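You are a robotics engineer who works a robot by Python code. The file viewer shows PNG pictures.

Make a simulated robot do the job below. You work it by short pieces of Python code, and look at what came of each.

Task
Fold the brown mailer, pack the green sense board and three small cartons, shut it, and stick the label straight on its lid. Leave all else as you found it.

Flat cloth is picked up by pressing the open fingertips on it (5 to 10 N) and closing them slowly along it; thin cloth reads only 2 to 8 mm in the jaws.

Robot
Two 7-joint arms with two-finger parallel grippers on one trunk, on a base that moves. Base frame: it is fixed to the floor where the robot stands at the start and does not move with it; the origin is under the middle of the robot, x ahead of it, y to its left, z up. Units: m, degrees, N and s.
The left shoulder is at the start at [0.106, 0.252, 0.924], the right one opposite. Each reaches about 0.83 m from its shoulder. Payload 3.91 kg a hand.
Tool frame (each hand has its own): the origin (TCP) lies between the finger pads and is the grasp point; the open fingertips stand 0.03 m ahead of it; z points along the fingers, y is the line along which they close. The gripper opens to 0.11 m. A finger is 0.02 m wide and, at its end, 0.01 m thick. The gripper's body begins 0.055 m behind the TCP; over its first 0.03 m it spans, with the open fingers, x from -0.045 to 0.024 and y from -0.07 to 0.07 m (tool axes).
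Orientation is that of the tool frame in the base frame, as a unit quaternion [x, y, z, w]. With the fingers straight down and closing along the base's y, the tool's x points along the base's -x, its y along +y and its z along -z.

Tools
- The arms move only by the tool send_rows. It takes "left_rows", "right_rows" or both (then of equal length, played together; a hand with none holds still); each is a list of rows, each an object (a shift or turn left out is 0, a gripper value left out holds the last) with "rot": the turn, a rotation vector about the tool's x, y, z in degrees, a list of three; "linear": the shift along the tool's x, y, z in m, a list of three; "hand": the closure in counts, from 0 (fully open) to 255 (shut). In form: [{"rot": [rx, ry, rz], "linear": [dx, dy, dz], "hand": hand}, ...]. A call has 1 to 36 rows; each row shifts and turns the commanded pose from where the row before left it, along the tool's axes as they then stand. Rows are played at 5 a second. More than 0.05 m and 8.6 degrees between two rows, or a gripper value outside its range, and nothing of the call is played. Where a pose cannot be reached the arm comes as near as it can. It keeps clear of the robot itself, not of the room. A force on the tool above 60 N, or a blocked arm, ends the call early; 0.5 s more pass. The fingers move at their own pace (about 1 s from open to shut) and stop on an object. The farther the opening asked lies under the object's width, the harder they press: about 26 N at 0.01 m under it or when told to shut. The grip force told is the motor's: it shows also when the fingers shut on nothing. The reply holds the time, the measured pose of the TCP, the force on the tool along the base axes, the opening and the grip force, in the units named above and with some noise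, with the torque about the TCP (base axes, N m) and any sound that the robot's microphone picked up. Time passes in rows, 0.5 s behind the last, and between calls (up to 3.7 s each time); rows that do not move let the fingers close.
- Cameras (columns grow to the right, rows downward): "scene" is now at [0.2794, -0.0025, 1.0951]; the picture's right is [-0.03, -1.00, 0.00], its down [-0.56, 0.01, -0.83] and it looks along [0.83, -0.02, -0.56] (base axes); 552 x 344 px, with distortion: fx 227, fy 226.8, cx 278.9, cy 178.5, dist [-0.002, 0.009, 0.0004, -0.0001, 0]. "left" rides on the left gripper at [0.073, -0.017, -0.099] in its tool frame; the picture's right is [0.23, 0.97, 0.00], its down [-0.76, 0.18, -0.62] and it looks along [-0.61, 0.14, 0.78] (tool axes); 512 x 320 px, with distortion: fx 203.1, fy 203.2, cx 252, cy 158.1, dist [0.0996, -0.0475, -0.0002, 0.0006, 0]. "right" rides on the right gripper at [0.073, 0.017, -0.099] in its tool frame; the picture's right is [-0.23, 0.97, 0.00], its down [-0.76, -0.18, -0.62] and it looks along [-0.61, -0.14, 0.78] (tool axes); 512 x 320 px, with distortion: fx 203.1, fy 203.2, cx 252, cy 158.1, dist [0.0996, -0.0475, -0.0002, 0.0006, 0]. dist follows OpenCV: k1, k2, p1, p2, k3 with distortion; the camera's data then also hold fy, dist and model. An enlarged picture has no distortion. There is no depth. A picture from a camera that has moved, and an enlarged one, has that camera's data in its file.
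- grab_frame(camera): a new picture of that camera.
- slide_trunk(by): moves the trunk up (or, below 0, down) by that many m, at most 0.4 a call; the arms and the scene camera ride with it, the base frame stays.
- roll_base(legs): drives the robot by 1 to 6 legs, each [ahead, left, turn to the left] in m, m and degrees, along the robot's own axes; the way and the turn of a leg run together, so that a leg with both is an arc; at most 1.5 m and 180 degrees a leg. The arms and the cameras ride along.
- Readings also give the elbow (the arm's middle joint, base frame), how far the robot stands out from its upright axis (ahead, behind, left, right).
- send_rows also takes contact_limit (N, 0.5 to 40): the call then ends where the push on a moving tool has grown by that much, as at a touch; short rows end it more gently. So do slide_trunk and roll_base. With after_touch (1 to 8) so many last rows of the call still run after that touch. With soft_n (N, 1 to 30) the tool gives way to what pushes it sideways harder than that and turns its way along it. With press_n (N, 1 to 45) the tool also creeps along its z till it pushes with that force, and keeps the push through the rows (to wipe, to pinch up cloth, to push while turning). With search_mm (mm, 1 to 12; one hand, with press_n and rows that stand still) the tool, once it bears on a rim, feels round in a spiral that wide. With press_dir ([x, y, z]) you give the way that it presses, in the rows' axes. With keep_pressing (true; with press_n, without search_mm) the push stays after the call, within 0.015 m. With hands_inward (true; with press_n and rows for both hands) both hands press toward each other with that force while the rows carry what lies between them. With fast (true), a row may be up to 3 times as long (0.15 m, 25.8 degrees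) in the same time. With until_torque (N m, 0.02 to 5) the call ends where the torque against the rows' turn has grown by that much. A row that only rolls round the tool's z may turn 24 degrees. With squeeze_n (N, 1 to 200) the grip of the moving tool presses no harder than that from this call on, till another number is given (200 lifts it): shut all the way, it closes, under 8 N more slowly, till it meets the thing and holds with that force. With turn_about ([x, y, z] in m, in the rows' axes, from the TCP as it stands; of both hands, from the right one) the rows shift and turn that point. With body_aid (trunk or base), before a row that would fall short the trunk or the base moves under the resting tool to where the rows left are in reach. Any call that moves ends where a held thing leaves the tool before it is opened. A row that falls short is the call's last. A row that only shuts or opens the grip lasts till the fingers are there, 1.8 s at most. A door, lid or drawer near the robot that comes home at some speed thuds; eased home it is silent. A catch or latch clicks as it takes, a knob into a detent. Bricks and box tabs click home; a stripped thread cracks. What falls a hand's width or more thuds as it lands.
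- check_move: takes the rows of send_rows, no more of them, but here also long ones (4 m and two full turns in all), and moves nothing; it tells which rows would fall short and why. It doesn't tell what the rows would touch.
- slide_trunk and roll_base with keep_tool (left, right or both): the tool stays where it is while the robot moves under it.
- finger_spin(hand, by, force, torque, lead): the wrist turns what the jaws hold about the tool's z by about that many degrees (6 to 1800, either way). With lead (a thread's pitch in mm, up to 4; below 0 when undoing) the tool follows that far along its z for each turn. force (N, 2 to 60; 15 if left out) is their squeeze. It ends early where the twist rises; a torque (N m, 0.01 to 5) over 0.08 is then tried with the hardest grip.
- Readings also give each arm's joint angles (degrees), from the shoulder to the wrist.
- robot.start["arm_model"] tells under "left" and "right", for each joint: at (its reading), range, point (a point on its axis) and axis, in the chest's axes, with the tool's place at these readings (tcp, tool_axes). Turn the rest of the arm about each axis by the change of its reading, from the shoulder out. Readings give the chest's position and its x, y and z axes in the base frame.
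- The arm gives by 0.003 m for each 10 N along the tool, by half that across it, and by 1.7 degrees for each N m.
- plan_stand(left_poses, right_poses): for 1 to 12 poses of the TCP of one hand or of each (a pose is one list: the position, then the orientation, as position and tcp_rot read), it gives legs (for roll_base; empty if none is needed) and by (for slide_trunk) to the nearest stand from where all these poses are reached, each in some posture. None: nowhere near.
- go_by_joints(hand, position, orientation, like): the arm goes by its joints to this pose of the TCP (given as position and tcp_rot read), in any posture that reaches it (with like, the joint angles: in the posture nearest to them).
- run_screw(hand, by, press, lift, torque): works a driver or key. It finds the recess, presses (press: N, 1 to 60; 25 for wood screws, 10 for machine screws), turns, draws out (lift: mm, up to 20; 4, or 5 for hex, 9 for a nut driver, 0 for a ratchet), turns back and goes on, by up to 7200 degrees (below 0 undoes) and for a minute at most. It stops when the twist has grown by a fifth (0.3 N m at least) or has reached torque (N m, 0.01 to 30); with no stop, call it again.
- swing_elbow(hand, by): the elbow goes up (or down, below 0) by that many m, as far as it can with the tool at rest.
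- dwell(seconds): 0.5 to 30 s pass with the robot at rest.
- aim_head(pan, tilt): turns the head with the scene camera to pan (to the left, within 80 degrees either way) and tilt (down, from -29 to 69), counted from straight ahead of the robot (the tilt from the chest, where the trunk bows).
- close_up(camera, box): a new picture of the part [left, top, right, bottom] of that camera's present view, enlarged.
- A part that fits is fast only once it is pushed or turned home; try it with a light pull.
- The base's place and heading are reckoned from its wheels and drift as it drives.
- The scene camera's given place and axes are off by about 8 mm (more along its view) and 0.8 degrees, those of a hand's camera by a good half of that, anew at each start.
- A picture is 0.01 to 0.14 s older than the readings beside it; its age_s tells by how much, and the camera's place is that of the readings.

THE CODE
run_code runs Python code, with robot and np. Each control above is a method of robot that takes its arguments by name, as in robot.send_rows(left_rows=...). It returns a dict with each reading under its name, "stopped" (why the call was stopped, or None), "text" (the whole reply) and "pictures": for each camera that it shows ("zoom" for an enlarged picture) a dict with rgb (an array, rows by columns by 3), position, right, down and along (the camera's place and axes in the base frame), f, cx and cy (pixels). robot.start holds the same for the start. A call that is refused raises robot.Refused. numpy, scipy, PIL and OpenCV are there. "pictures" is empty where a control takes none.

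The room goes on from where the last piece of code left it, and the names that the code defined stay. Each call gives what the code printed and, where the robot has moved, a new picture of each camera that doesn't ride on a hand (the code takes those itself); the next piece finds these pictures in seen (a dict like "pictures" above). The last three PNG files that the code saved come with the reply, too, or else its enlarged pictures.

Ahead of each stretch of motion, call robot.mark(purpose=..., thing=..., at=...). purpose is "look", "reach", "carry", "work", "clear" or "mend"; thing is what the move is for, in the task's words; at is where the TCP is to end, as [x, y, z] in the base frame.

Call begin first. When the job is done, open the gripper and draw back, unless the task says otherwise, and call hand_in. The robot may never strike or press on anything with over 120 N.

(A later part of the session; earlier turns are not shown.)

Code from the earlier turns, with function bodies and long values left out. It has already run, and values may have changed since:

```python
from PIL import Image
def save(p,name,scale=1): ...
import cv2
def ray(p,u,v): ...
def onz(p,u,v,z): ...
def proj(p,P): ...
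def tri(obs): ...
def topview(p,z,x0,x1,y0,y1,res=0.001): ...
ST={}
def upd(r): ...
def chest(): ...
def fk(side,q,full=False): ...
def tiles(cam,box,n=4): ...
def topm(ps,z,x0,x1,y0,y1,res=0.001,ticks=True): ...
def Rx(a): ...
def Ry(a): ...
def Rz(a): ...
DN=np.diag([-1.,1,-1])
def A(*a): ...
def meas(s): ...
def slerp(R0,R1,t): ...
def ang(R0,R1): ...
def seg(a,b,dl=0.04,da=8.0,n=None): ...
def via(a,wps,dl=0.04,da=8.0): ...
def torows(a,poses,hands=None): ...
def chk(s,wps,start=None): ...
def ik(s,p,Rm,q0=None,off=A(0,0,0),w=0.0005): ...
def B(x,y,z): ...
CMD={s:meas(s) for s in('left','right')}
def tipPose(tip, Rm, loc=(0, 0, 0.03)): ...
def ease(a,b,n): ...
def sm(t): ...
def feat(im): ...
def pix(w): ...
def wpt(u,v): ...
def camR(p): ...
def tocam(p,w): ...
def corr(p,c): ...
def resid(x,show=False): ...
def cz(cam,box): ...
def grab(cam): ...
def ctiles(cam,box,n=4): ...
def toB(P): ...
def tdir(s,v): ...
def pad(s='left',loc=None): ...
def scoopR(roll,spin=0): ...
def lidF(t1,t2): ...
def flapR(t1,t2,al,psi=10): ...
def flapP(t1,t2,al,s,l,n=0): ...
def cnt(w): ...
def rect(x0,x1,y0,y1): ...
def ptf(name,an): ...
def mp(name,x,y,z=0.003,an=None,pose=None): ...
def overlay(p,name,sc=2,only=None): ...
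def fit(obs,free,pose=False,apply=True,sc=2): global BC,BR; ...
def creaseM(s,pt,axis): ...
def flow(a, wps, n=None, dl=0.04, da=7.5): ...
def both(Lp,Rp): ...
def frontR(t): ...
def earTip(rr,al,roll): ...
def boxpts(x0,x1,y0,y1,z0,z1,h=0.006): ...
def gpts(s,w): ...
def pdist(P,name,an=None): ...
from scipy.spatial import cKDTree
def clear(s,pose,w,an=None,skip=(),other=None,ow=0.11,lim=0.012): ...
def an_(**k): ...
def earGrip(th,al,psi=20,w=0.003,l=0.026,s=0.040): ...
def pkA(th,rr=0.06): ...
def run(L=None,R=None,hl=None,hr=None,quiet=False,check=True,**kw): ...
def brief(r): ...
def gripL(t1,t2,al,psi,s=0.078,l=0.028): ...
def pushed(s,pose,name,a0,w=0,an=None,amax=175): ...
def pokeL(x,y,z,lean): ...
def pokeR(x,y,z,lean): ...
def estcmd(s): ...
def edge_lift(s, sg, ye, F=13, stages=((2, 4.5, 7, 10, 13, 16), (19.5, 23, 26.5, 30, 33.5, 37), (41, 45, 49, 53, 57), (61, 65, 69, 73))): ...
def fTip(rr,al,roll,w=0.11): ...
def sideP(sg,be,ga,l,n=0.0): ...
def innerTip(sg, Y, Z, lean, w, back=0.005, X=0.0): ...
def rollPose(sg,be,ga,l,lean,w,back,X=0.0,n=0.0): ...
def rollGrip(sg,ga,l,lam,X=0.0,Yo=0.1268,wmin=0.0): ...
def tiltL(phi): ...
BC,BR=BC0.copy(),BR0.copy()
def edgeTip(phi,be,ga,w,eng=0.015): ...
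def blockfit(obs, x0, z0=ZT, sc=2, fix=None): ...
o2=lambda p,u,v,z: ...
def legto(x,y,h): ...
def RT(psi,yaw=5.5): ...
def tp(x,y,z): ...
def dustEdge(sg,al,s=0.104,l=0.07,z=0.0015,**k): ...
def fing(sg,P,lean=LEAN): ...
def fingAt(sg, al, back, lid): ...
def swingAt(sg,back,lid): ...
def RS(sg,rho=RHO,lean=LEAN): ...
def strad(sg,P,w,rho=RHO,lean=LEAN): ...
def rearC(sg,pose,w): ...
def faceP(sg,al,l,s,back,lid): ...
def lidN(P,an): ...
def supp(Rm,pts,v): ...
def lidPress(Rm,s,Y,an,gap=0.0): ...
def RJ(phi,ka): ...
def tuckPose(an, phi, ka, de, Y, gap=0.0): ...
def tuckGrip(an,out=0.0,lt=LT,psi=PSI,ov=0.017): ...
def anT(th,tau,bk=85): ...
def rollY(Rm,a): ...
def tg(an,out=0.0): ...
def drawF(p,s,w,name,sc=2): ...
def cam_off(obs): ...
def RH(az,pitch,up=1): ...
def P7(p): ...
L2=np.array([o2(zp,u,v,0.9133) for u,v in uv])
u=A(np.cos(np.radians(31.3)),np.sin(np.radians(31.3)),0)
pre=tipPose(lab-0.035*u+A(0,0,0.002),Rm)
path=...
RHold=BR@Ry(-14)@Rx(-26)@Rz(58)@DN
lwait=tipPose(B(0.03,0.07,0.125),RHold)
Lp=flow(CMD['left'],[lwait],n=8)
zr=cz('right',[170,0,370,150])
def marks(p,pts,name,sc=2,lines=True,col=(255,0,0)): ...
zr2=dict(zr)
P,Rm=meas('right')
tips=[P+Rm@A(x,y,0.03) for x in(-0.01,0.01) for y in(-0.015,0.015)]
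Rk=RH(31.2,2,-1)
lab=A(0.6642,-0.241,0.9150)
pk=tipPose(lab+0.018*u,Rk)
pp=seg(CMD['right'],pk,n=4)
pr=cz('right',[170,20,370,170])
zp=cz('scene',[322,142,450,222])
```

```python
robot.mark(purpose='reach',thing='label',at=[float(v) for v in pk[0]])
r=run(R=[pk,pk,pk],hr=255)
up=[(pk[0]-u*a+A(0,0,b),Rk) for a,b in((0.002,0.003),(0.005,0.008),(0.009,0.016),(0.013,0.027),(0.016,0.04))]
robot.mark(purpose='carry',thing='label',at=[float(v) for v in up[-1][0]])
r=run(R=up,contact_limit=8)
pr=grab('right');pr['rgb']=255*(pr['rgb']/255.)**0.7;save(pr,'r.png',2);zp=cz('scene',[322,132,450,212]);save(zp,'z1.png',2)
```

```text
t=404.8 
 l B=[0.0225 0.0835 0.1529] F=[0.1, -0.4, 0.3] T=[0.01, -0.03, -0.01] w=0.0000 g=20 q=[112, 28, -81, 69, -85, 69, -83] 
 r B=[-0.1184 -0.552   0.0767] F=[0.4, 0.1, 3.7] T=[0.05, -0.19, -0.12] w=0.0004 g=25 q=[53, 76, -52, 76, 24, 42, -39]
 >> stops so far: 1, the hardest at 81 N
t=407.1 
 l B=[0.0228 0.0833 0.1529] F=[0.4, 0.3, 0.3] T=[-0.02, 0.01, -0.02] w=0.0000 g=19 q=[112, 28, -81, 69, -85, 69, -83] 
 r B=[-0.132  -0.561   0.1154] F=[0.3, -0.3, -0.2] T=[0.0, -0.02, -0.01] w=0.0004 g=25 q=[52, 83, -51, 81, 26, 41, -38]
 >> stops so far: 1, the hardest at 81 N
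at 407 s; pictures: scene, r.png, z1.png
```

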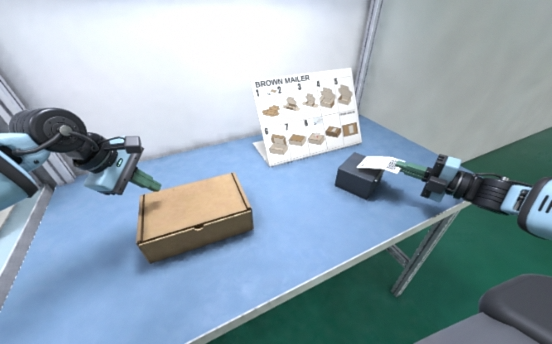

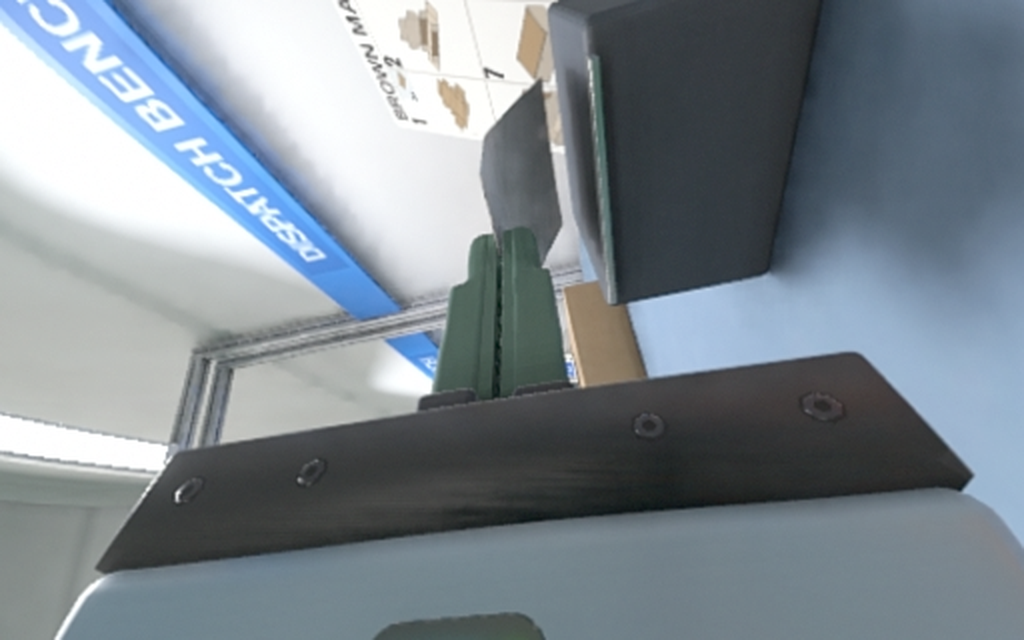

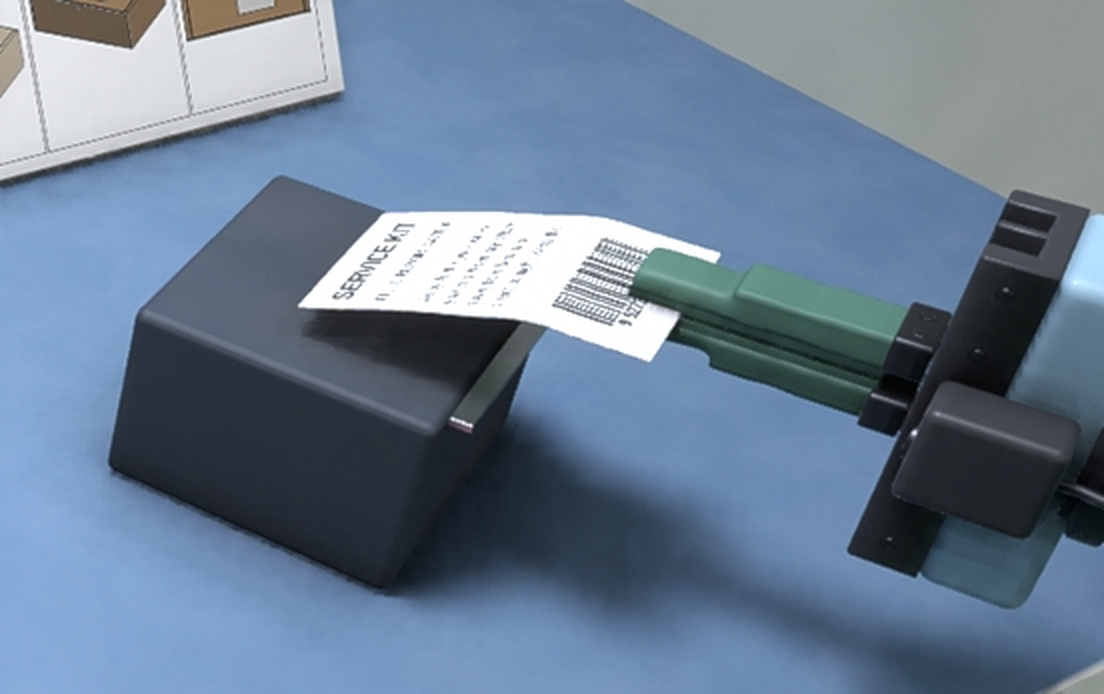

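```python
P,Rm=meas('right')
zr=cz('right',[215,25,315,150]);z2=dict(zr);z2['rgb']=255*(zr['rgb']/255.)**0.7;save(z2,'r.png',2)
zq=cz('scene',[345,143,420,190]);save(zq,'z1.png',2)
T=lambda p,u_,v_:(p,(u_+.5)/2-.5,(v_+.5)/2-.5)
for o in ([T(zp,384,213),T(pr,543,79)],[T(zp,298,307),T(pr,561,222)]):
    X,res=tri(o);print(X,Rm.T@(X-P),res)
for uv_ in((720,253),(651,361),(598,216),(551,327)):
    X=o2(zp,*uv_,P[2]);print(Rm.T@(X-P))
```

```text
[ 0.7622 -0.2246  0.9254] [0.0336 0.0251 0.1233] [0.0007428999935060342, 0.0007428999935058423]
[ 0.7249 -0.1614  0.9258] [-0.0397  0.025   0.1239] [0.002404568089249545, 0.0024045680892491525]
[ 0.0296 -0.0006  0.0132]
[-0.0451 -0.0003  0.0123]
[ 0.027  -0.0021  0.0518]
[-0.0467 -0.0014  0.0423]
at 407 s; pictures: r.png, z1.png
```

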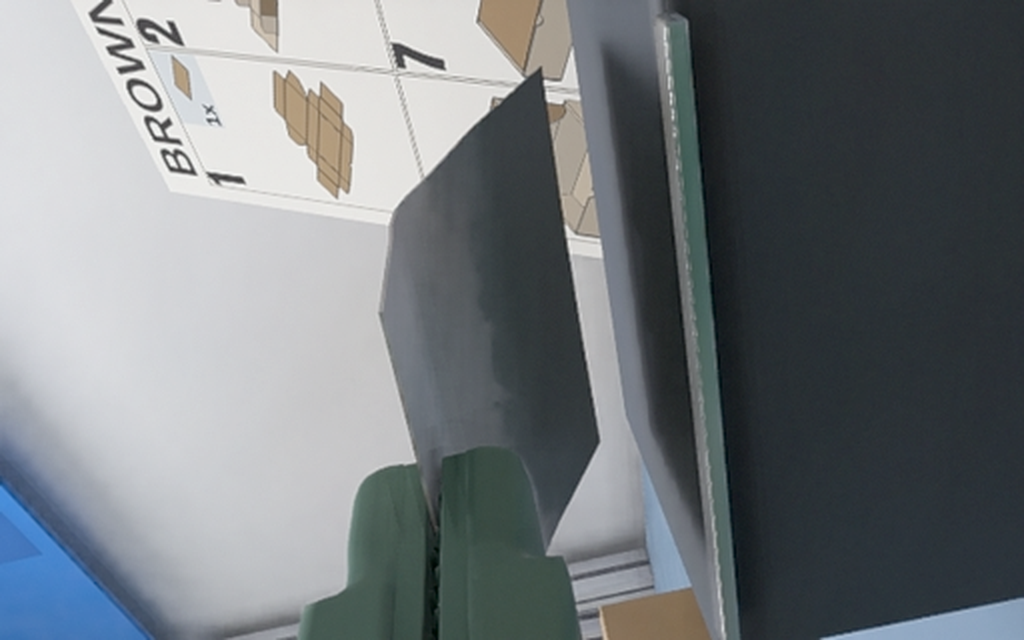

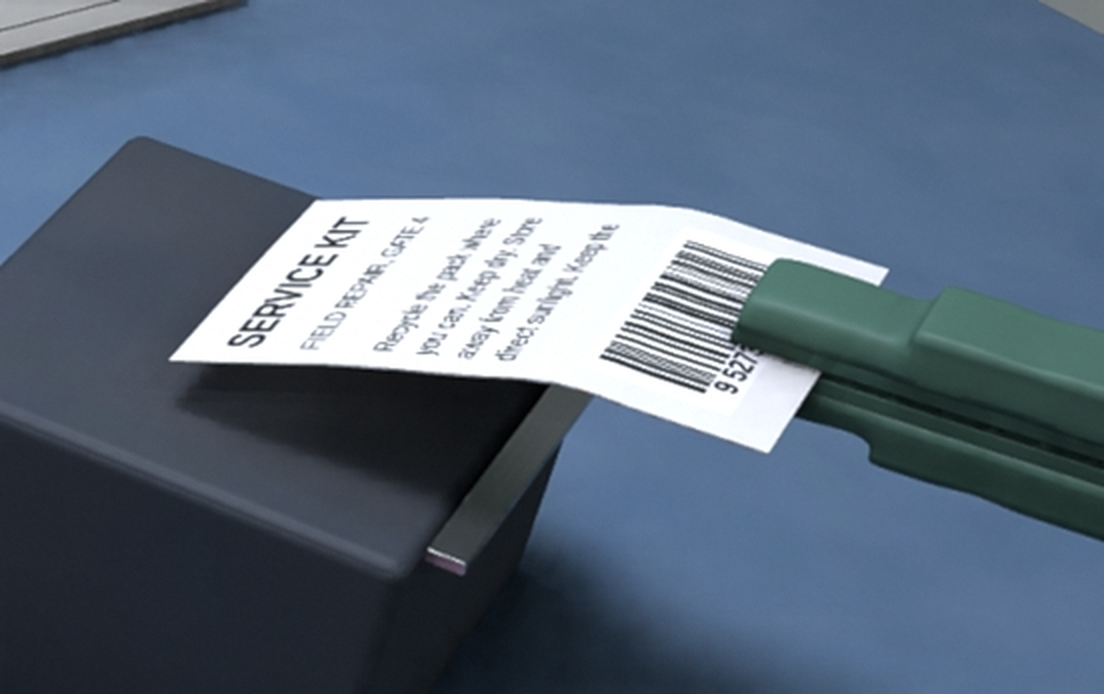

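```python
zb=cz('scene',[120,165,280,265]);save(zb,'z1.png',2)
pl=grab('left');overlay(pl,'l.png',only=['lid'])
```

```text
at 407 s; pictures: z1.png, l.png
```

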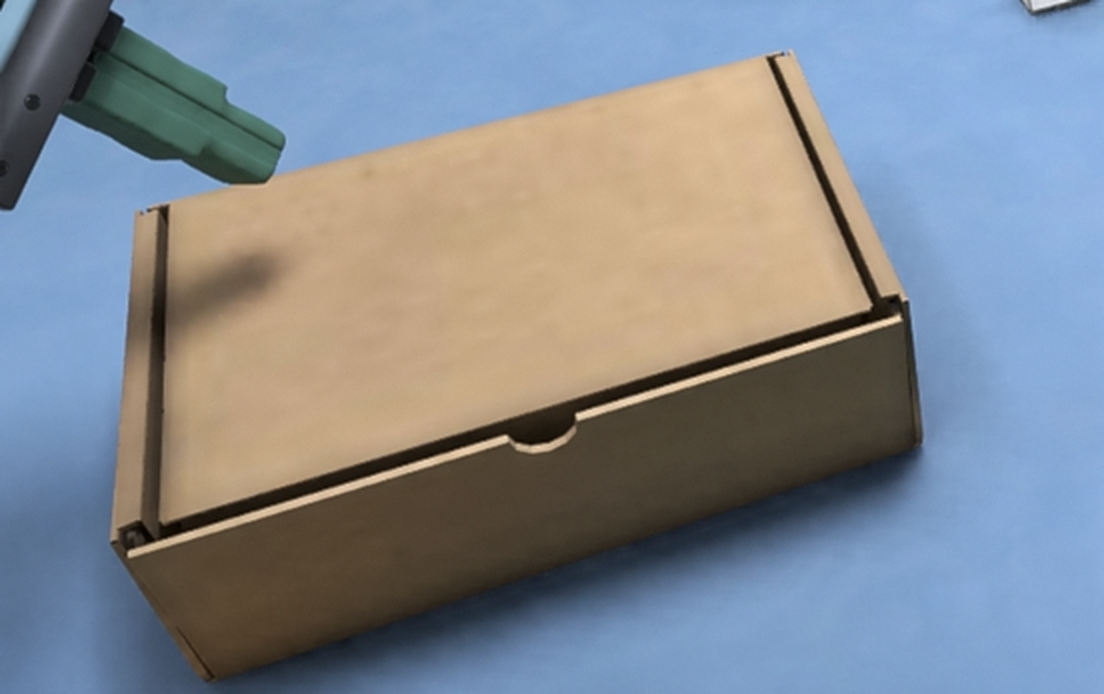

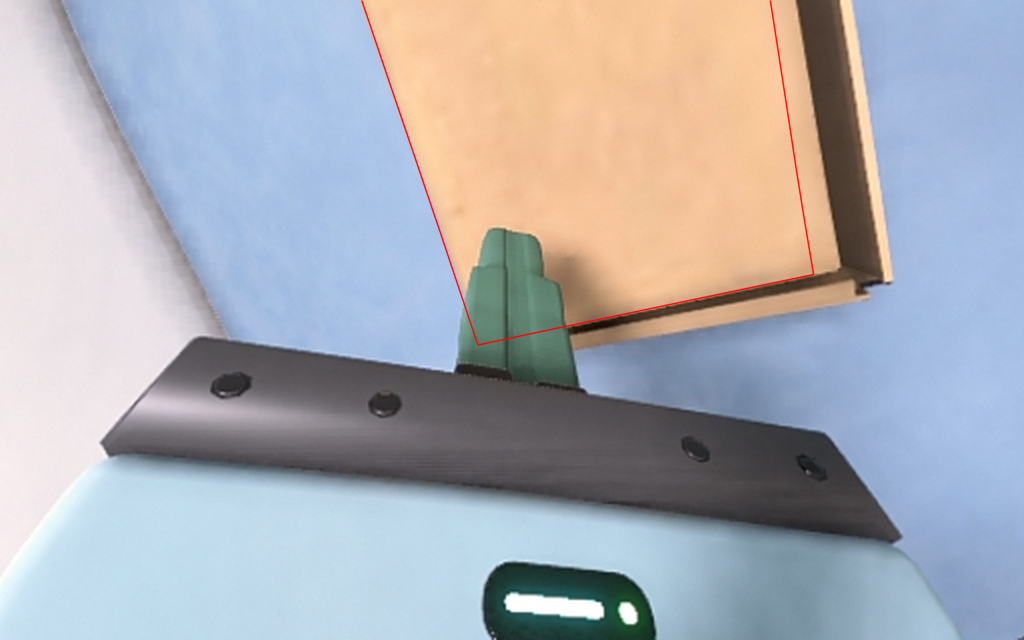

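```python
X,res=tri([T(zb,160,522),T(pl,838,268)]);print('front-left',toB(X),res)
for zf,zbk in((0.9145,0.9225),(0.917,0.9225)):
    C=np.array([o2(zb,169,205,zbk),o2(zb,766,57,zbk),o2(zb,870,310,zf),o2(zb,160,522,zf)])
    print(np.array([toB(c) for c in C]));d=C[0]+C[3]-C[1]-C[2];print(np.degrees(np.arctan2(d[1],d[0]))-90);d=C[0]+C[1]-C[3]-C[2];print(np.degrees(np.arctan2(d[1],d[0])),C.mean(0))
W=np.array([o2(zb,129,556,0.919),o2(zb,901,319,0.919)]);d=W[0]-W[1];print([toB(w) for w in W],np.degrees(np.arctan2(d[1],d[0]))-90)
print([toB(o2(pl,u_,v_,z_)) for u_,v_,z_ in((838,268,0.9155),(797,0,0.9155),(362,0,0.9225),(455,275,0.9225))])
```

```text
front-left [-0.0749  0.1143  0.0742] [0.0005210049258657667, 0.00052100492586581]
[[ 0.074   0.1154  0.0825]
 [ 0.0771 -0.1142  0.0825]
 [-0.0737 -0.1153  0.0745]
 [-0.0751  0.1148  0.0745]]
3.2865893783624642
3.0662140690190047 [0.7457 0.308  0.9185]
[[ 0.074   0.1154  0.0825]
 [ 0.0771 -0.1142  0.0825]
 [-0.0761 -0.1148  0.077 ]
 [-0.0775  0.1138  0.077 ]]
3.2872470309400654
3.158412838141402 [0.7446 0.3078 0.9198]
[array([-0.0893,  0.1212,  0.079 ]), array([-0.0864, -0.1233,  0.079 ])] 3.4115493114301927
[array([-0.0745,  0.1135,  0.0755]), array([-0.0742,  0.0195,  0.0755]), array([ 0.0822, -0.0536,  0.0825]), array([0.0821, 0.0747, 0.0825])]
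at 407 s; pictures: none, as the robot has not moved
```

```python
lidz=lambda X:0.075+(X+0.0745)*0.0485
Rl_=RH(3.0,15,-1)
hov=tipPose(B(-0.024,-0.022,0.148),Rl_)
a=CMD['right']
path=flow(a,[(a[0]+A(0.0,0.06,0.028),slerp(a[1],Rl_,0.15)),(a[0]*0.5+hov[0]*0.5+A(0,0,0.035),slerp(a[1],Rl_,0.6)),(hov[0]+A(-0.002,-0.07,0.012),slerp(a[1],Rl_,0.96)),(hov[0]+A(0,-0.015,0.003),Rl_),hov],dl=0.035)
print(len(path),chk('right',path)['text'][:300])
q=None
for p in path:
    q,e_,a_,el=ik('right',p[0],p[1],q0=q);far=p[0]+p[1]@A(0,0.025,0.1235)
    print(p[0].round(3),far.round(3),np.round(q).astype(int),el.round(2))
print(clear('right',hov,0.0,ow=0.0))
```

```text
17 every row is in reach
[ 0.64  -0.226  0.972] [ 0.747 -0.166  0.941] [ 51  86 -49  92  34  32 -44] [ 0.19 -0.31  1.11]
[ 0.64  -0.195  0.984] [ 0.748 -0.14   0.951] [ 50  88 -48 100  45  24 -54] [ 0.19 -0.31  1.12]
[ 0.641 -0.164  0.991] [ 0.751 -0.112  0.956] [ 49  88 -46 107  62  17 -71] [ 0.19 -0.31  1.12]
[ 0.645 -0.132  0.997] [ 0.755 -0.084  0.96 ] [  51   86  -46  113   96   12 -106] [ 0.2  -0.31  1.11]
[ 0.649 -0.099  1.002] [ 0.761 -0.056  0.963] [  67   84  -59  117  137   15 -148] [ 0.21 -0.31  1.11]
[ 0.655 -0.066  1.006] [ 0.767 -0.027  0.965] [  76   80  -67  121  158   22 -169] [ 0.23 -0.3   1.1 ]
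[ 0.66  -0.033  1.009] [0.773 0.003 0.966] [  93   76  -85  124  164   31 -172] [ 0.26 -0.3   1.1 ]
[0.665 0.    1.011] [0.778 0.032 0.966] [ 117   69 -111  125  164   42 -165] [ 0.3  -0.28  1.13]
[0.669 0.033 1.011] [0.783 0.061 0.964] [ 137   56 -135  126  164   53 -151] [ 0.36 -0.24  1.2 ]
[0.674 0.066 1.011] [0.788 0.09  0.963] [ 145   42 -147  125  164   62 -136] [ 0.4  -0.19  1.25]
[0.679 0.099 1.01 ] [0.793 0.119 0.961] [ 129   45 -129  124  164   65 -149] [ 0.41 -0.2   1.18]
[0.683 0.132 1.01 ] [0.797 0.149 0.959] [ 101   44  -96  121  164   69 -172] [ 0.41 -0.19  1.07]
[0.687 0.165 1.009] [0.801 0.178 0.956] [ 100   38  -95  118  164   74 -172] [ 0.43 -0.16  1.06]
[0.69  0.198 1.008] [0.804 0.208 0.954] [  99   31  -95  114  164   78 -172] [ 0.45 -0.13  1.05]
[0.692 0.232 1.006] [0.805 0.239 0.95 ] [  98   24  -94  110  164   82 -172] [ 0.46 -0.09  1.04]
[0.693 0.264 1.   ] [0.806 0.271 0.943] [  97   18  -94  105  164   84 -172] [ 0.47 -0.06  1.04]
[0.693 0.283 0.996] [0.806 0.289 0.94 ] [  96   15  -94  102  164   84 -172] [ 0.47 -0.04  1.03]
{'tab': 0.114}
at 407 s; pictures: scene
```

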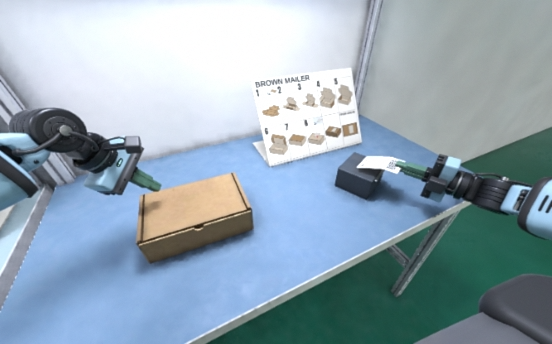

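```python
print({k:v for k,v in chk('right',path).items() if k!='pictures'})
cp,cR=chest();q0=np.array(ST['right_joint angles'])
def simj(q0,q1):
    for t in np.linspace(0,1,13):
        q=q0+(q1-q0)*t;Pp,Rr,pts=fk('right',q,True);Pp=cp+cR@Pp;Rr=cR@Rr
        far=[Pp+Rr@A(x,0.025,0.1235) for x in(-0.041,0.035)];b=Pp+gpts('right',0.0)[1]@Rr.T
        print(round(t,2),Pp.round(3),far[0].round(3),far[1].round(3),'pitch %.0f roll %.0f az %.0f'%(np.degrees(-np.arcsin(Rr[2,2])),np.degrees(np.arcsin(Rr[2,0])),np.degrees(np.arctan2(Rr[1,2],Rr[0,2]))),'body %.3f'%b[:,2].min(),(cp+cR@pts[3]).round(2))
for like in ([68,12,-56,105,-20,-78,-32],[85,15,-75,103,-20,-80,-10]):
    q1,e_,a_,el=ik('right',hov[0],hov[1],q0=like);print(q1.round(0),e_,el)
    simj(q0,q1)
```

```text
{'stopped': None, 'text': 'every row is in reach', 'every row is in reach': ''}
[ 71.   6. -58. 104. -21. -80. -33.] 3.793598365915178e-08 [0.4056 0.0121 0.9182]
0.0 [ 0.64  -0.257  0.955] [ 0.724 -0.159  0.925] [ 0.763 -0.224  0.925] pitch 2 roll -0 az 31 body 0.899 [ 0.2  -0.31  1.09]
0.08 [ 0.665 -0.216  0.914] [ 0.749 -0.12   0.878] [ 0.786 -0.186  0.875] pitch 6 roll -2 az 30 body 0.861 [ 0.22 -0.3   1.06]
0.17 [ 0.687 -0.169  0.881] [ 0.771 -0.076  0.838] [ 0.806 -0.143  0.834] pitch 9 roll -3 az 28 body 0.831 [ 0.24 -0.28  1.03]
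0.25 [ 0.706 -0.119  0.857] [ 0.79  -0.028  0.808] [ 0.824 -0.096  0.804] pitch 12 roll -3 az 27 body 0.811 [ 0.26 -0.27  1.01]
0.33 [ 0.722 -0.067  0.842] [0.806 0.02  0.788] [ 0.838 -0.049  0.785] pitch 15 roll -2 az 26 body 0.799 [ 0.28 -0.25  0.98]
0.42 [ 0.735 -0.014  0.836] [0.82  0.069 0.778] [ 0.85  -0.001  0.776] pitch 17 roll -2 az 24 body 0.795 [ 0.3  -0.22  0.96]
0.5 [0.744 0.038 0.839] [0.831 0.117 0.778] [0.859 0.046 0.777] pitch 18 roll -0 az 22 body 0.800 [ 0.32 -0.2   0.95]
0.58 [0.749 0.088 0.851] [0.838 0.162 0.788] [0.864 0.091 0.789] pitch 18 roll 1 az 19 body 0.812 [ 0.34 -0.17  0.93]
0.67 [0.749 0.136 0.87 ] [0.842 0.205 0.806] [0.864 0.132 0.809] pitch 18 roll 2 az 16 body 0.831 [ 0.36 -0.13  0.92]
0.75 [0.743 0.18  0.895] [0.841 0.243 0.832] [0.859 0.17  0.836] pitch 18 roll 2 az 13 body 0.856 [ 0.37 -0.1   0.92]
0.83 [0.733 0.219 0.926] [0.835 0.277 0.865] [0.849 0.203 0.868] pitch 17 roll 2 az 10 body 0.885 [ 0.39 -0.06  0.91]
0.92 [0.716 0.254 0.96 ] [0.823 0.306 0.901] [0.832 0.231 0.903] pitch 16 roll 2 az 6 body 0.918 [ 0.4  -0.03  0.91]
1.0 [0.693 0.283 0.996] [0.804 0.33  0.94 ] [0.808 0.254 0.94 ] pitch 15 roll -0 az 3 body 0.954 [0.41 0.01 0.92]
[ 86.  12. -74. 104. -11. -85. -16.] 4.9381739144056016e-08 [ 0.4493 -0.0229  0.9837]
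0.0 [ 0.64  -0.257  0.955] [ 0.724 -0.159  0.925] [ 0.763 -0.224  0.925] pitch 2 roll -0 az 31 body 0.899 [ 0.2  -0.31  1.09]
0.08 [ 0.665 -0.22   0.916] [ 0.75  -0.124  0.88 ] [ 0.787 -0.191  0.876] pitch 6 roll -4 az 29 body 0.863 [ 0.22 -0.3   1.07]
0.17 [ 0.689 -0.176  0.884] [ 0.774 -0.083  0.843] [ 0.807 -0.151  0.835] pitch 10 roll -6 az 27 body 0.835 [ 0.24 -0.29  1.04]
0.25 [ 0.709 -0.128  0.861] [ 0.794 -0.038  0.813] [ 0.825 -0.107  0.804] pitch 14 roll -7 az 26 body 0.816 [ 0.26 -0.27  1.02]
0.33 [ 0.726 -0.078  0.847] [0.811 0.009 0.793] [ 0.839 -0.061  0.783] pitch 17 roll -8 az 25 body 0.805 [ 0.29 -0.25  1.  ]
0.42 [ 0.74  -0.026  0.842] [0.824 0.057 0.782] [ 0.85  -0.014  0.773] pitch 20 roll -7 az 23 body 0.803 [ 0.31 -0.23  0.99]
0.5 [0.75  0.026 0.845] [0.835 0.105 0.781] [0.859 0.033 0.773] pitch 21 roll -6 az 21 body 0.809 [ 0.33 -0.21  0.97]
0.58 [0.754 0.076 0.856] [0.842 0.15  0.789] [0.863 0.078 0.783] pitch 22 roll -5 az 18 body 0.821 [ 0.36 -0.18  0.97]
0.67 [0.754 0.125 0.874] [0.844 0.194 0.806] [0.863 0.12  0.802] pitch 23 roll -3 az 16 body 0.840 [ 0.38 -0.15  0.96]
0.75 [0.748 0.17  0.899] [0.843 0.234 0.831] [0.858 0.16  0.829] pitch 22 roll -2 az 13 body 0.865 [ 0.4  -0.12  0.96]
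0.83 [0.737 0.212 0.928] [0.836 0.27  0.862] [0.848 0.195 0.862] pitch 20 roll -0 az 9 body 0.892 [ 0.42 -0.09  0.97]
0.92 [0.718 0.25  0.961] [0.823 0.303 0.899] [0.831 0.227 0.899] pitch 18 roll 0 az 6 body 0.923 [ 0.44 -0.06  0.97]
1.0 [0.693 0.283 0.996] [0.804 0.33  0.94 ] [0.808 0.254 0.94 ] pitch 15 roll -0 az 3 body 0.954 [ 0.45 -0.02  0.98]
at 407 s; pictures: scene
```

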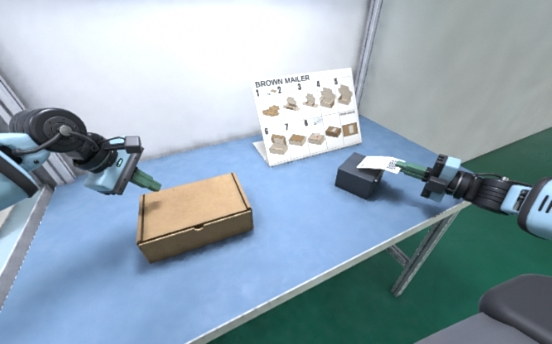

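```python
def carry(pm):
    a=CMD['right']
    return flow(a,[(a[0]+A(0.0,0.05,0.028),RH(28,pm*0.65,-1)),(a[0]+A(0.006,0.12,0.046),RH(22,pm,-1)),(a[0]*0.5+hov[0]*0.5+A(0,0,0.035),RH(13,(pm+15)/2,-1)),(hov[0]+A(-0.002,-0.07,0.012),RH(4,15,-1)),(hov[0]+A(0,-0.015,0.003),Rl_),hov],dl=0.038)
for pm in (8,10,12,14,16):
    path=carry(pm);q=None;Q=[]
    prev=CMD['right']
    for p in path:
        for pp_ in seg(prev,p,n=2): q,e_,a_,el=ik('right',pp_[0],pp_[1],q0=q)
        prev=p;Q.append(q)
    Q=np.array(Q);print(pm,len(path),Q[:,4].round(0),Q[-1].round(0),el.round(2),min((p[0]+p[1]@A(0,0.025,0.1235))[2] for p in path).round(3))
```

```text
8 15 [ 33.  45.  78. 141. 163. 164. 164. 164. 164. 164. 164. 164. 164. 164. 164.] [  96.   15.  -94.  102.  164.   84. -172.] [ 0.47 -0.04  1.03] 0.94
10 15 [ 31.  41.  77. 151. 164. 164. 164. 164. 164. 164. 164. 164. 164. 164. 164.] [  96.   15.  -94.  102.  164.   84. -172.] [ 0.47 -0.04  1.03] 0.94
12 15 [ 30.  37.  76. 163. 164. 164. 164. 164. 164. 164. 164. 164. 164. 164. 164.] [  96.   15.  -94.  102.  164.   84. -172.] [ 0.47 -0.04  1.03] 0.939
14 15 [ 28.  32.  43.  37.  32.  26.  19.  12.   6.  -1.  -7. -13. -18. -23. -25.] [ 65.   1. -51. 104. -25. -77. -40.] [0.38 0.04 0.9 ] 0.937
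16 15 [ 26.  25.  19.  18.  14.  12.  10.   7.   4.   1.  -2.  -6.  -8. -11. -13.] [ 83.  11. -71. 104. -13. -84. -19.] [ 0.44 -0.02  0.97] 0.935
at 407 s; pictures: none, as the robot has not moved
```

```python
path=carry(15.5)
print([round((p[0]+p[1]@A(0,0.025,0.1235))[2],3) for p in path])
robot.mark(purpose='carry',thing='label',at=[float(v) for v in hov[0]])
r=run(R=path)
zb=cz('scene',[120,155,280,255]);save(zb,'z1.png',2);pl=grab('left');save(pl,'l.png',2);pr=grab('right');save(pr,'r.png',2)
```

```text
[np.float64(0.936), np.float64(0.941), np.float64(0.945), np.float64(0.947), np.float64(0.95), np.float64(0.953), np.float64(0.954), np.float64(0.954), np.float64(0.954), np.float64(0.954), np.float64(0.953), np.float64(0.952), np.float64(0.951), np.float64(0.944), np.float64(0.94)]
t=410.6 
 l B=[0.0228 0.0832 0.153 ] F=[-0.1, -0.5, 0.8] T=[0.02, 0.02, 0.0] w=0.0000 g=20 q=[113, 28, -81, 69, -85, 69, -83] 
 r B=[-0.0506 -0.0244  0.1551] F=[-0.1, 0.3, 0.5] T=[-0.01, 0.01, 0.01] w=0.0004 g=25 q=[74, 7, -60, 103, -19, -81, -30]
 >> stops so far: 1, the hardest at 81 N
at 411 s; pictures: scene, z1.png, l.png, r.png
```

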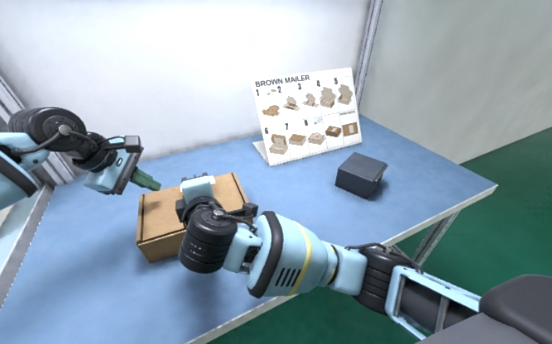

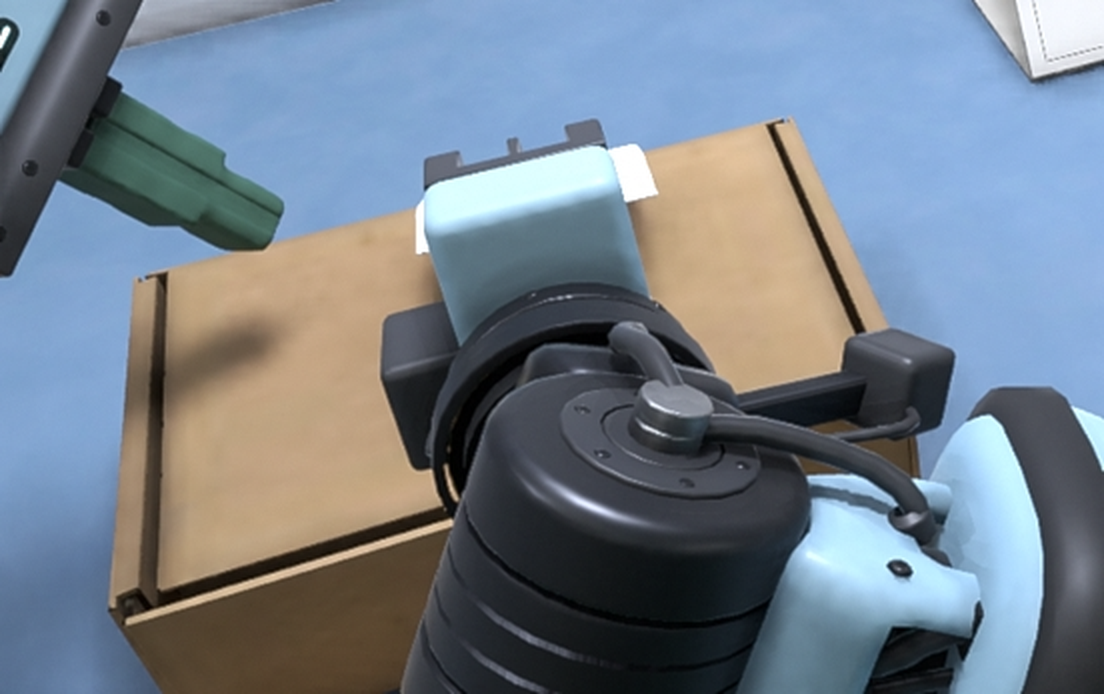

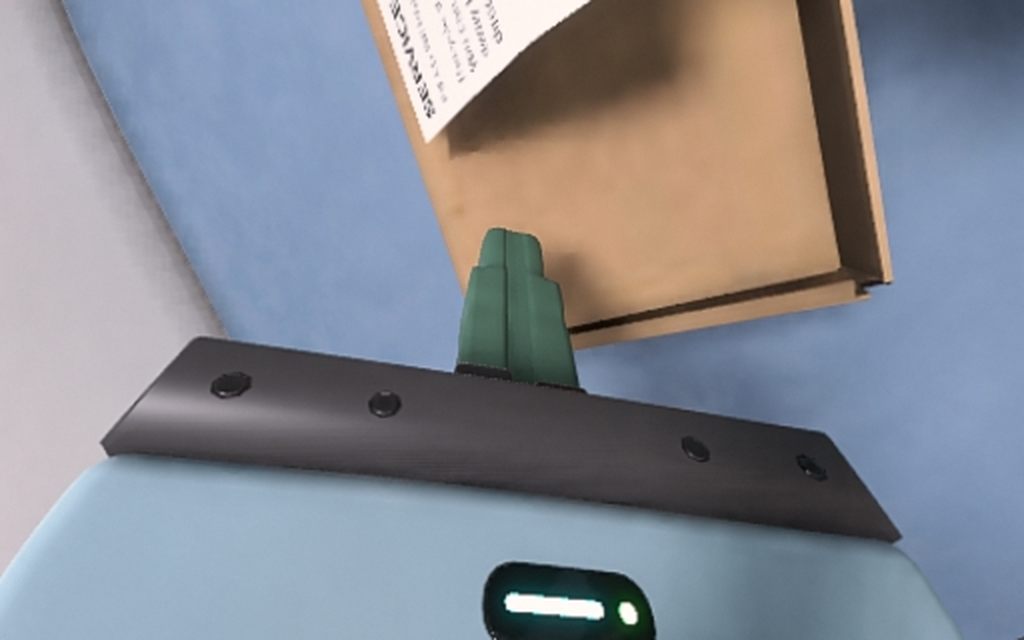

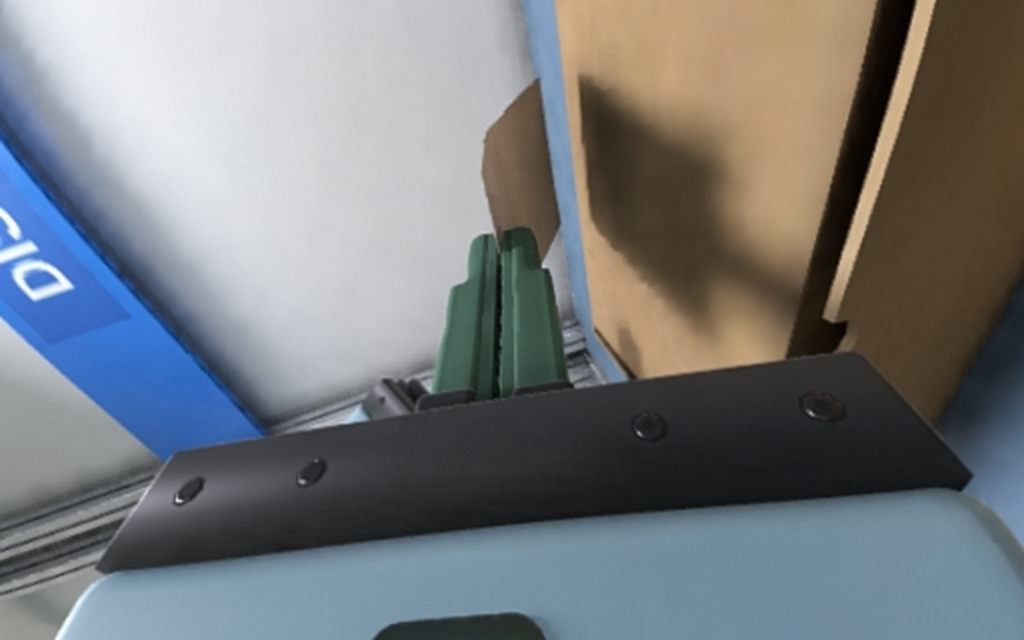

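```python
zl=cz('left',[165,0,305,88]);save(zl,'l.png',2)
X,res=tri([T(pl,427,142),T(pr,560,222)]);print('far-left',toB(X),res)
X2=o2(pl,379,0,X[2]);d=X-X2;print(toB(X2),np.degrees(np.arctan2(d[1],d[0]))-90)
b1=o2(pl,362,0,0.9225);b2=o2(pl,462,293,0.9225);d=b2-b1;print(toB(b1),toB(b2),np.degrees(np.arctan2(d[1],d[0]))-90)
P,Rm=meas('right');print('hand az',np.degrees(np.arctan2(Rm[1,2],Rm[0,2])),'roll',np.degrees(np.arcsin(Rm[2,0])),Rm.T@(X-P))
zn=(P+Rm@A(0,0,0.0125))[2]
n1=o2(zb,417,254,zn);n2=o2(zb,658,195,zn);d=n1-n2;print(toB(n1),toB(n2),np.degrees(np.arctan2(d[1],d[0]))-90,np.linalg.norm(d))
print(toB(o2(zb,168,273,0.9225)),toB(o2(zb,766,124,0.9225)))
```

```text
far-left [0.0637 0.0154 0.101 ] [0.0004045008764428385, 0.00040450087644293566]
[ 0.0639 -0.0386  0.101 ] 3.0226639824248878
[ 0.0822 -0.0538  0.0825] [0.0816 0.0847 0.0825] 2.9893869187005606
hand az 2.7463634827988375 roll 0.2047538479303073 [-0.0398  0.0221  0.1244]
[-0.0409  0.0155  0.1518] [-0.0412 -0.06    0.1518] 2.466950995942483 0.07551448043635005
[0.0733 0.1152 0.0825] [ 0.077  -0.1142  0.0825]
at 411 s; pictures: l.png
```

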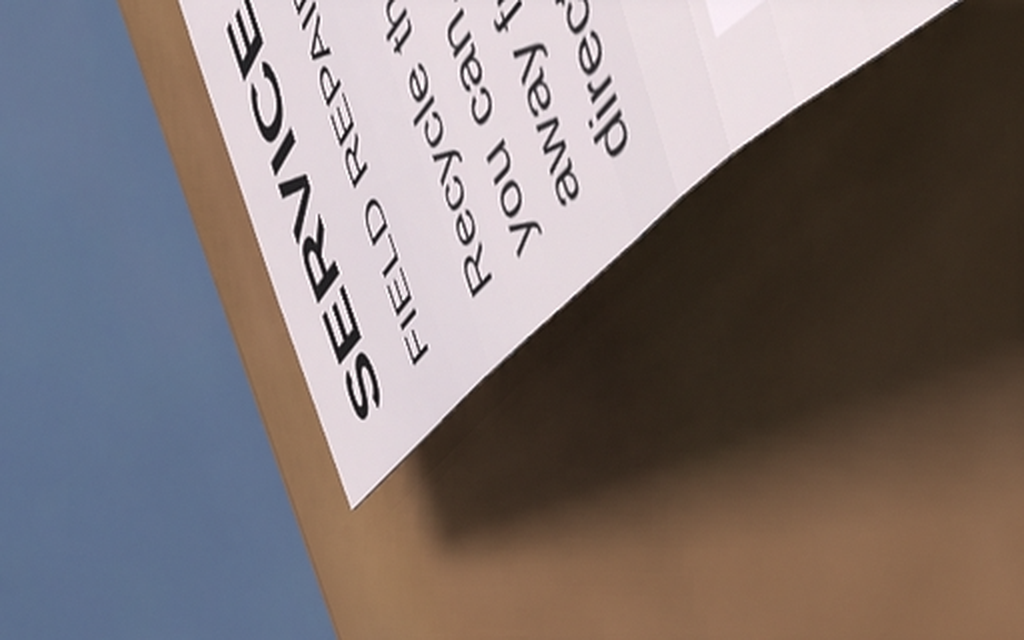

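```python
def layp(z):
    h=max(min(z,0.128)-0.0053-0.0815,0);return tipPose(B(0.0600-0.0198-np.sqrt(0.076**2-h**2),-0.021,z),Rl_)
path=[layp(z) for z in (0.138,0.129,0.122,0.115,0.108,0.101,0.095,0.091,0.089)]
print(clear('right',path[-1],0.0,ow=0.0))
robot.mark(purpose='carry',thing='label',at=[float(v) for v in path[-1][0]])
r=run(R=path,contact_limit=4)
zb=cz('scene',[120,155,280,255]);save(zb,'z1.png',2);pl=grab('left');save(pl,'l.png',2);pr=grab('right');save(pr,'r.png',2)
```

```text
{'tab': 0.055, 'f:front': 0.006, 'f:lid': 0.002}
t=413.8 
 l B=[0.0227 0.0831 0.1531] F=[0.0, 0.0, 0.1] T=[0.01, -0.04, 0.0] w=0.0000 g=20 q=[113, 28, -80, 69, -85, 69, -83] 
 r B=[-0.065  -0.0228  0.0955] F=[-1.0, -0.9, 1.3] T=[-0.01, -0.05, 0.02] w=0.0004 g=25 q=[68, 9, -64, 102, -25, -77, -24]
 >> stops so far: 1, the hardest at 81 N
at 414 s; pictures: scene, z1.png, l.png, r.png
```

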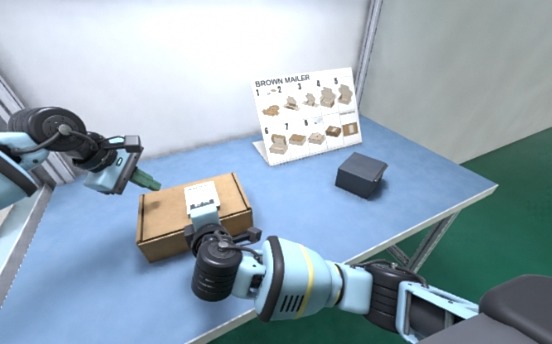

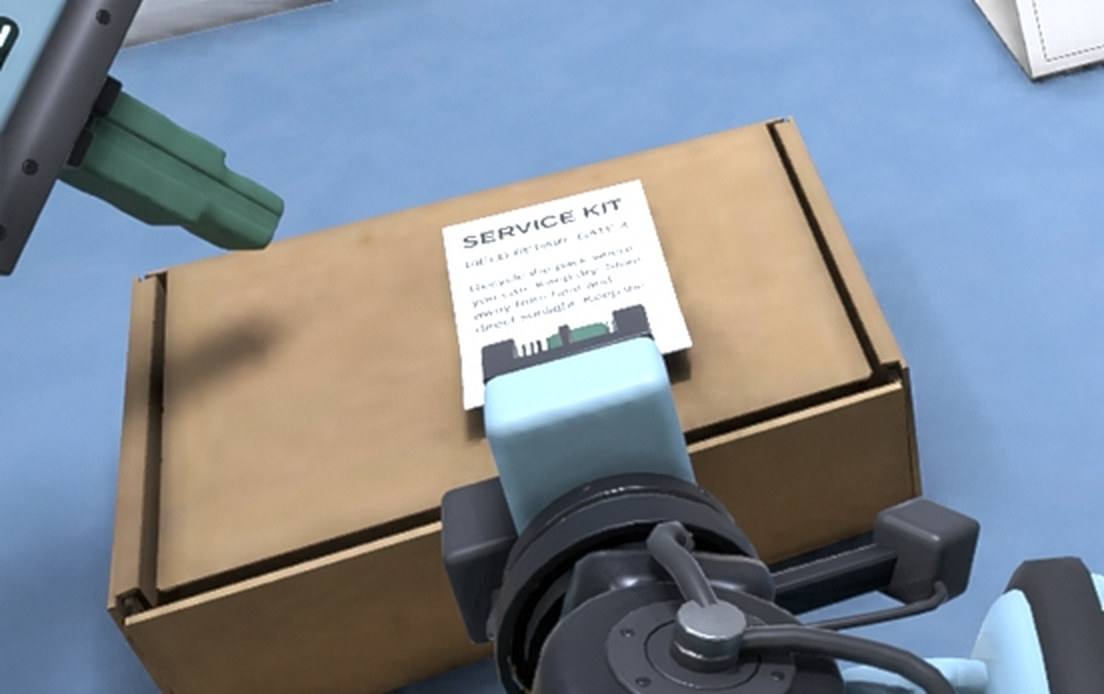

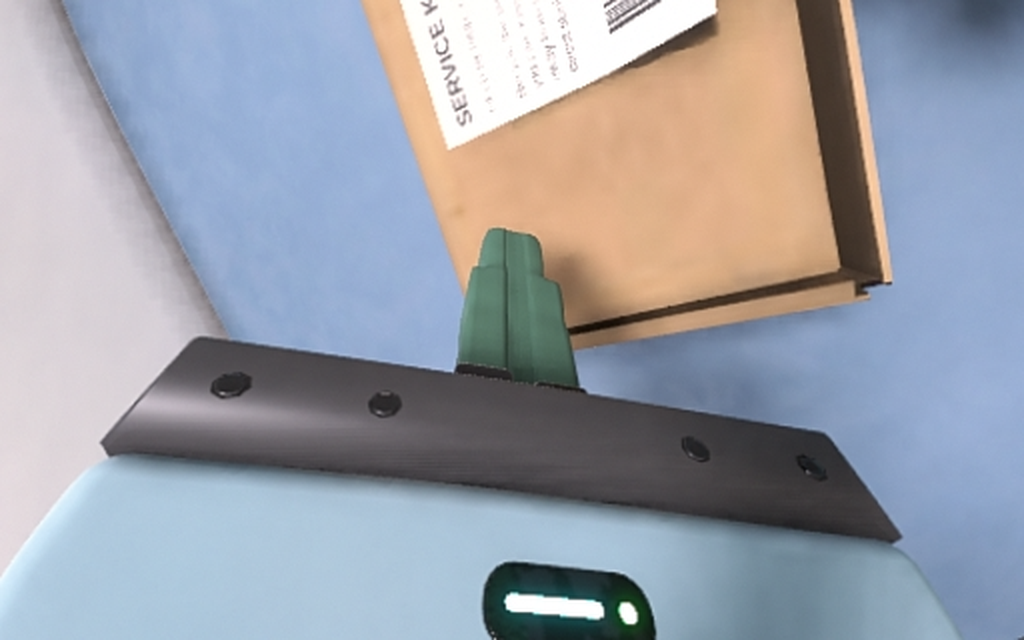

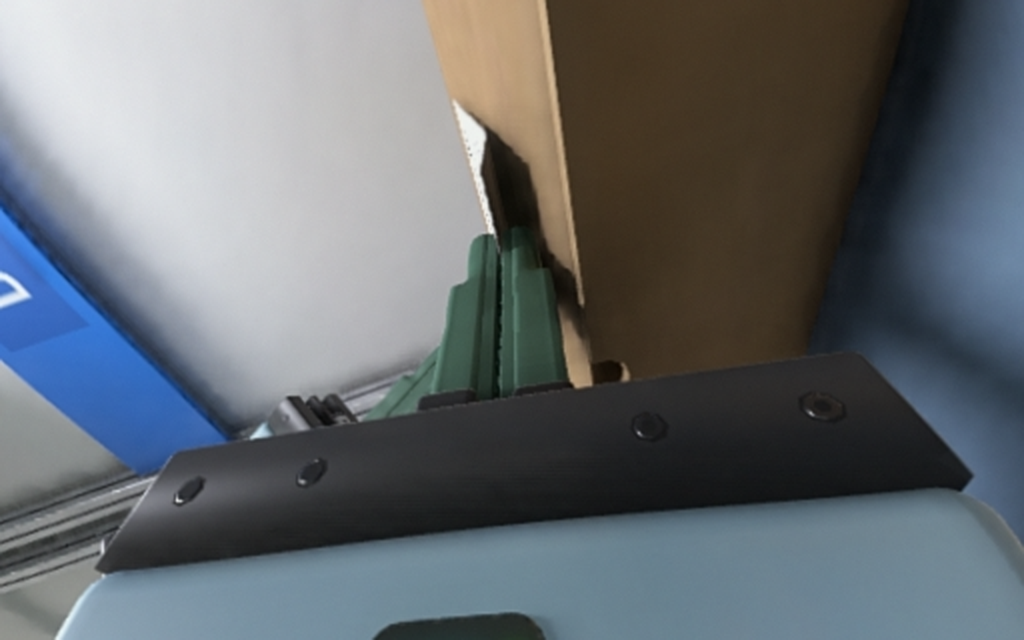

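```python
def RWp(az,lean): return BR@Rz(az)@Ry(-lean)@Rz(90)@DN
Rp_=RWp(-45,24);print(ang(Rp_,CMD['left'][1]),Rp_.round(2))
def onlid(Rm,X,Y,gap=0.0):
    # middle of the lowest fingertip edge on the lid
    loc=A(0,0.0095*np.sign(-Rm[2,1]),0.03)
    return tipPose(B(X,Y,lidz(X)+gap),Rm,loc)
p1=onlid(Rp_,0.046,-0.0095,0.008);p2=onlid(Rp_,0.046,-0.0095,-0.004)
print(clear('left',p1,0.0,ow=0.0),clear('left',p2,0.0,ow=0.0),toB(p1[0]))
path=flow(CMD['left'],[(onlid(Rp_,0.043,0.005,0.02)[0],slerp(CMD['left'][1],Rp_,0.85)),p1],dl=0.03)
print(len(path),chk('left',path+[p2])['text'])
g=np.vstack(gpts('right',0.01));op=meas('right');tr=cKDTree(op[0]+g@op[1].T)
print([round(tr.query(p[0]+np.vstack(gpts('left',0))@p[1].T)[0].min(),3) for p in path+[p2]])
```

```text
15.258496840170656 [[-0.67 -0.68  0.3 ]
 [-0.74  0.61 -0.27]
 [-0.   -0.41 -0.91]]
{'tab': 0.089, 'f:lid': 0.007} {'tab': 0.077, 'f:lid': 0.0} [ 0.0435 -0.007   0.1201]
4 every row is in reach
[np.float64(0.078), np.float64(0.069), np.float64(0.064), np.float64(0.061), np.float64(0.052)]
at 414 s; pictures: scene
```

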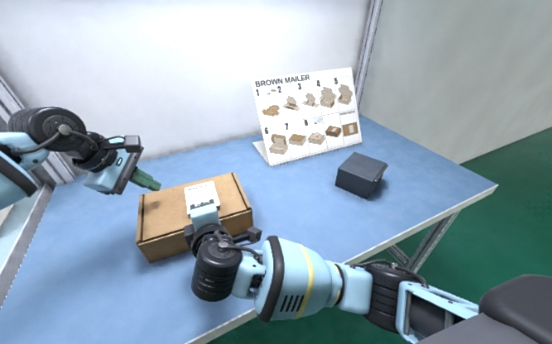

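```python
robot.mark(purpose='reach',thing='label',at=[float(v) for v in p1[0]])
r=run(L=path,quiet=True)
robot.mark(purpose='work',thing='label',at=[float(v) for v in p2[0]])
r=run(L=seg(p1,p2,n=4),contact_limit=6)
if r['stopped']: CMD['right']=meas('right')
zb=cz('scene',[120,155,280,255]);save(zb,'z1.png',2);pl=grab('left');save(pl,'l.png',2)
```

```text
t=416.6 
 l B=[ 0.0427 -0.0072  0.1126] F=[-0.2, 0.0, 1.0] T=[-0.03, 0.01, -0.02] w=0.0000 g=20 q=[113, 10, -87, 56, -95, 66, -86] 
 r B=[-0.065  -0.0228  0.0953] F=[0.3, 0.2, 3.2] T=[-0.01, -0.06, 0.02] w=0.0004 g=25 q=[68, 9, -64, 102, -25, -77, -24]
 >> stops so far: 1, the hardest at 81 N | stopped in row 4 (left hand): the force on the tool changed by as much as was asked; the commanded pose now lies on the row's line, as far along as the tool got
at 417 s; pictures: scene, z1.png, l.png
```

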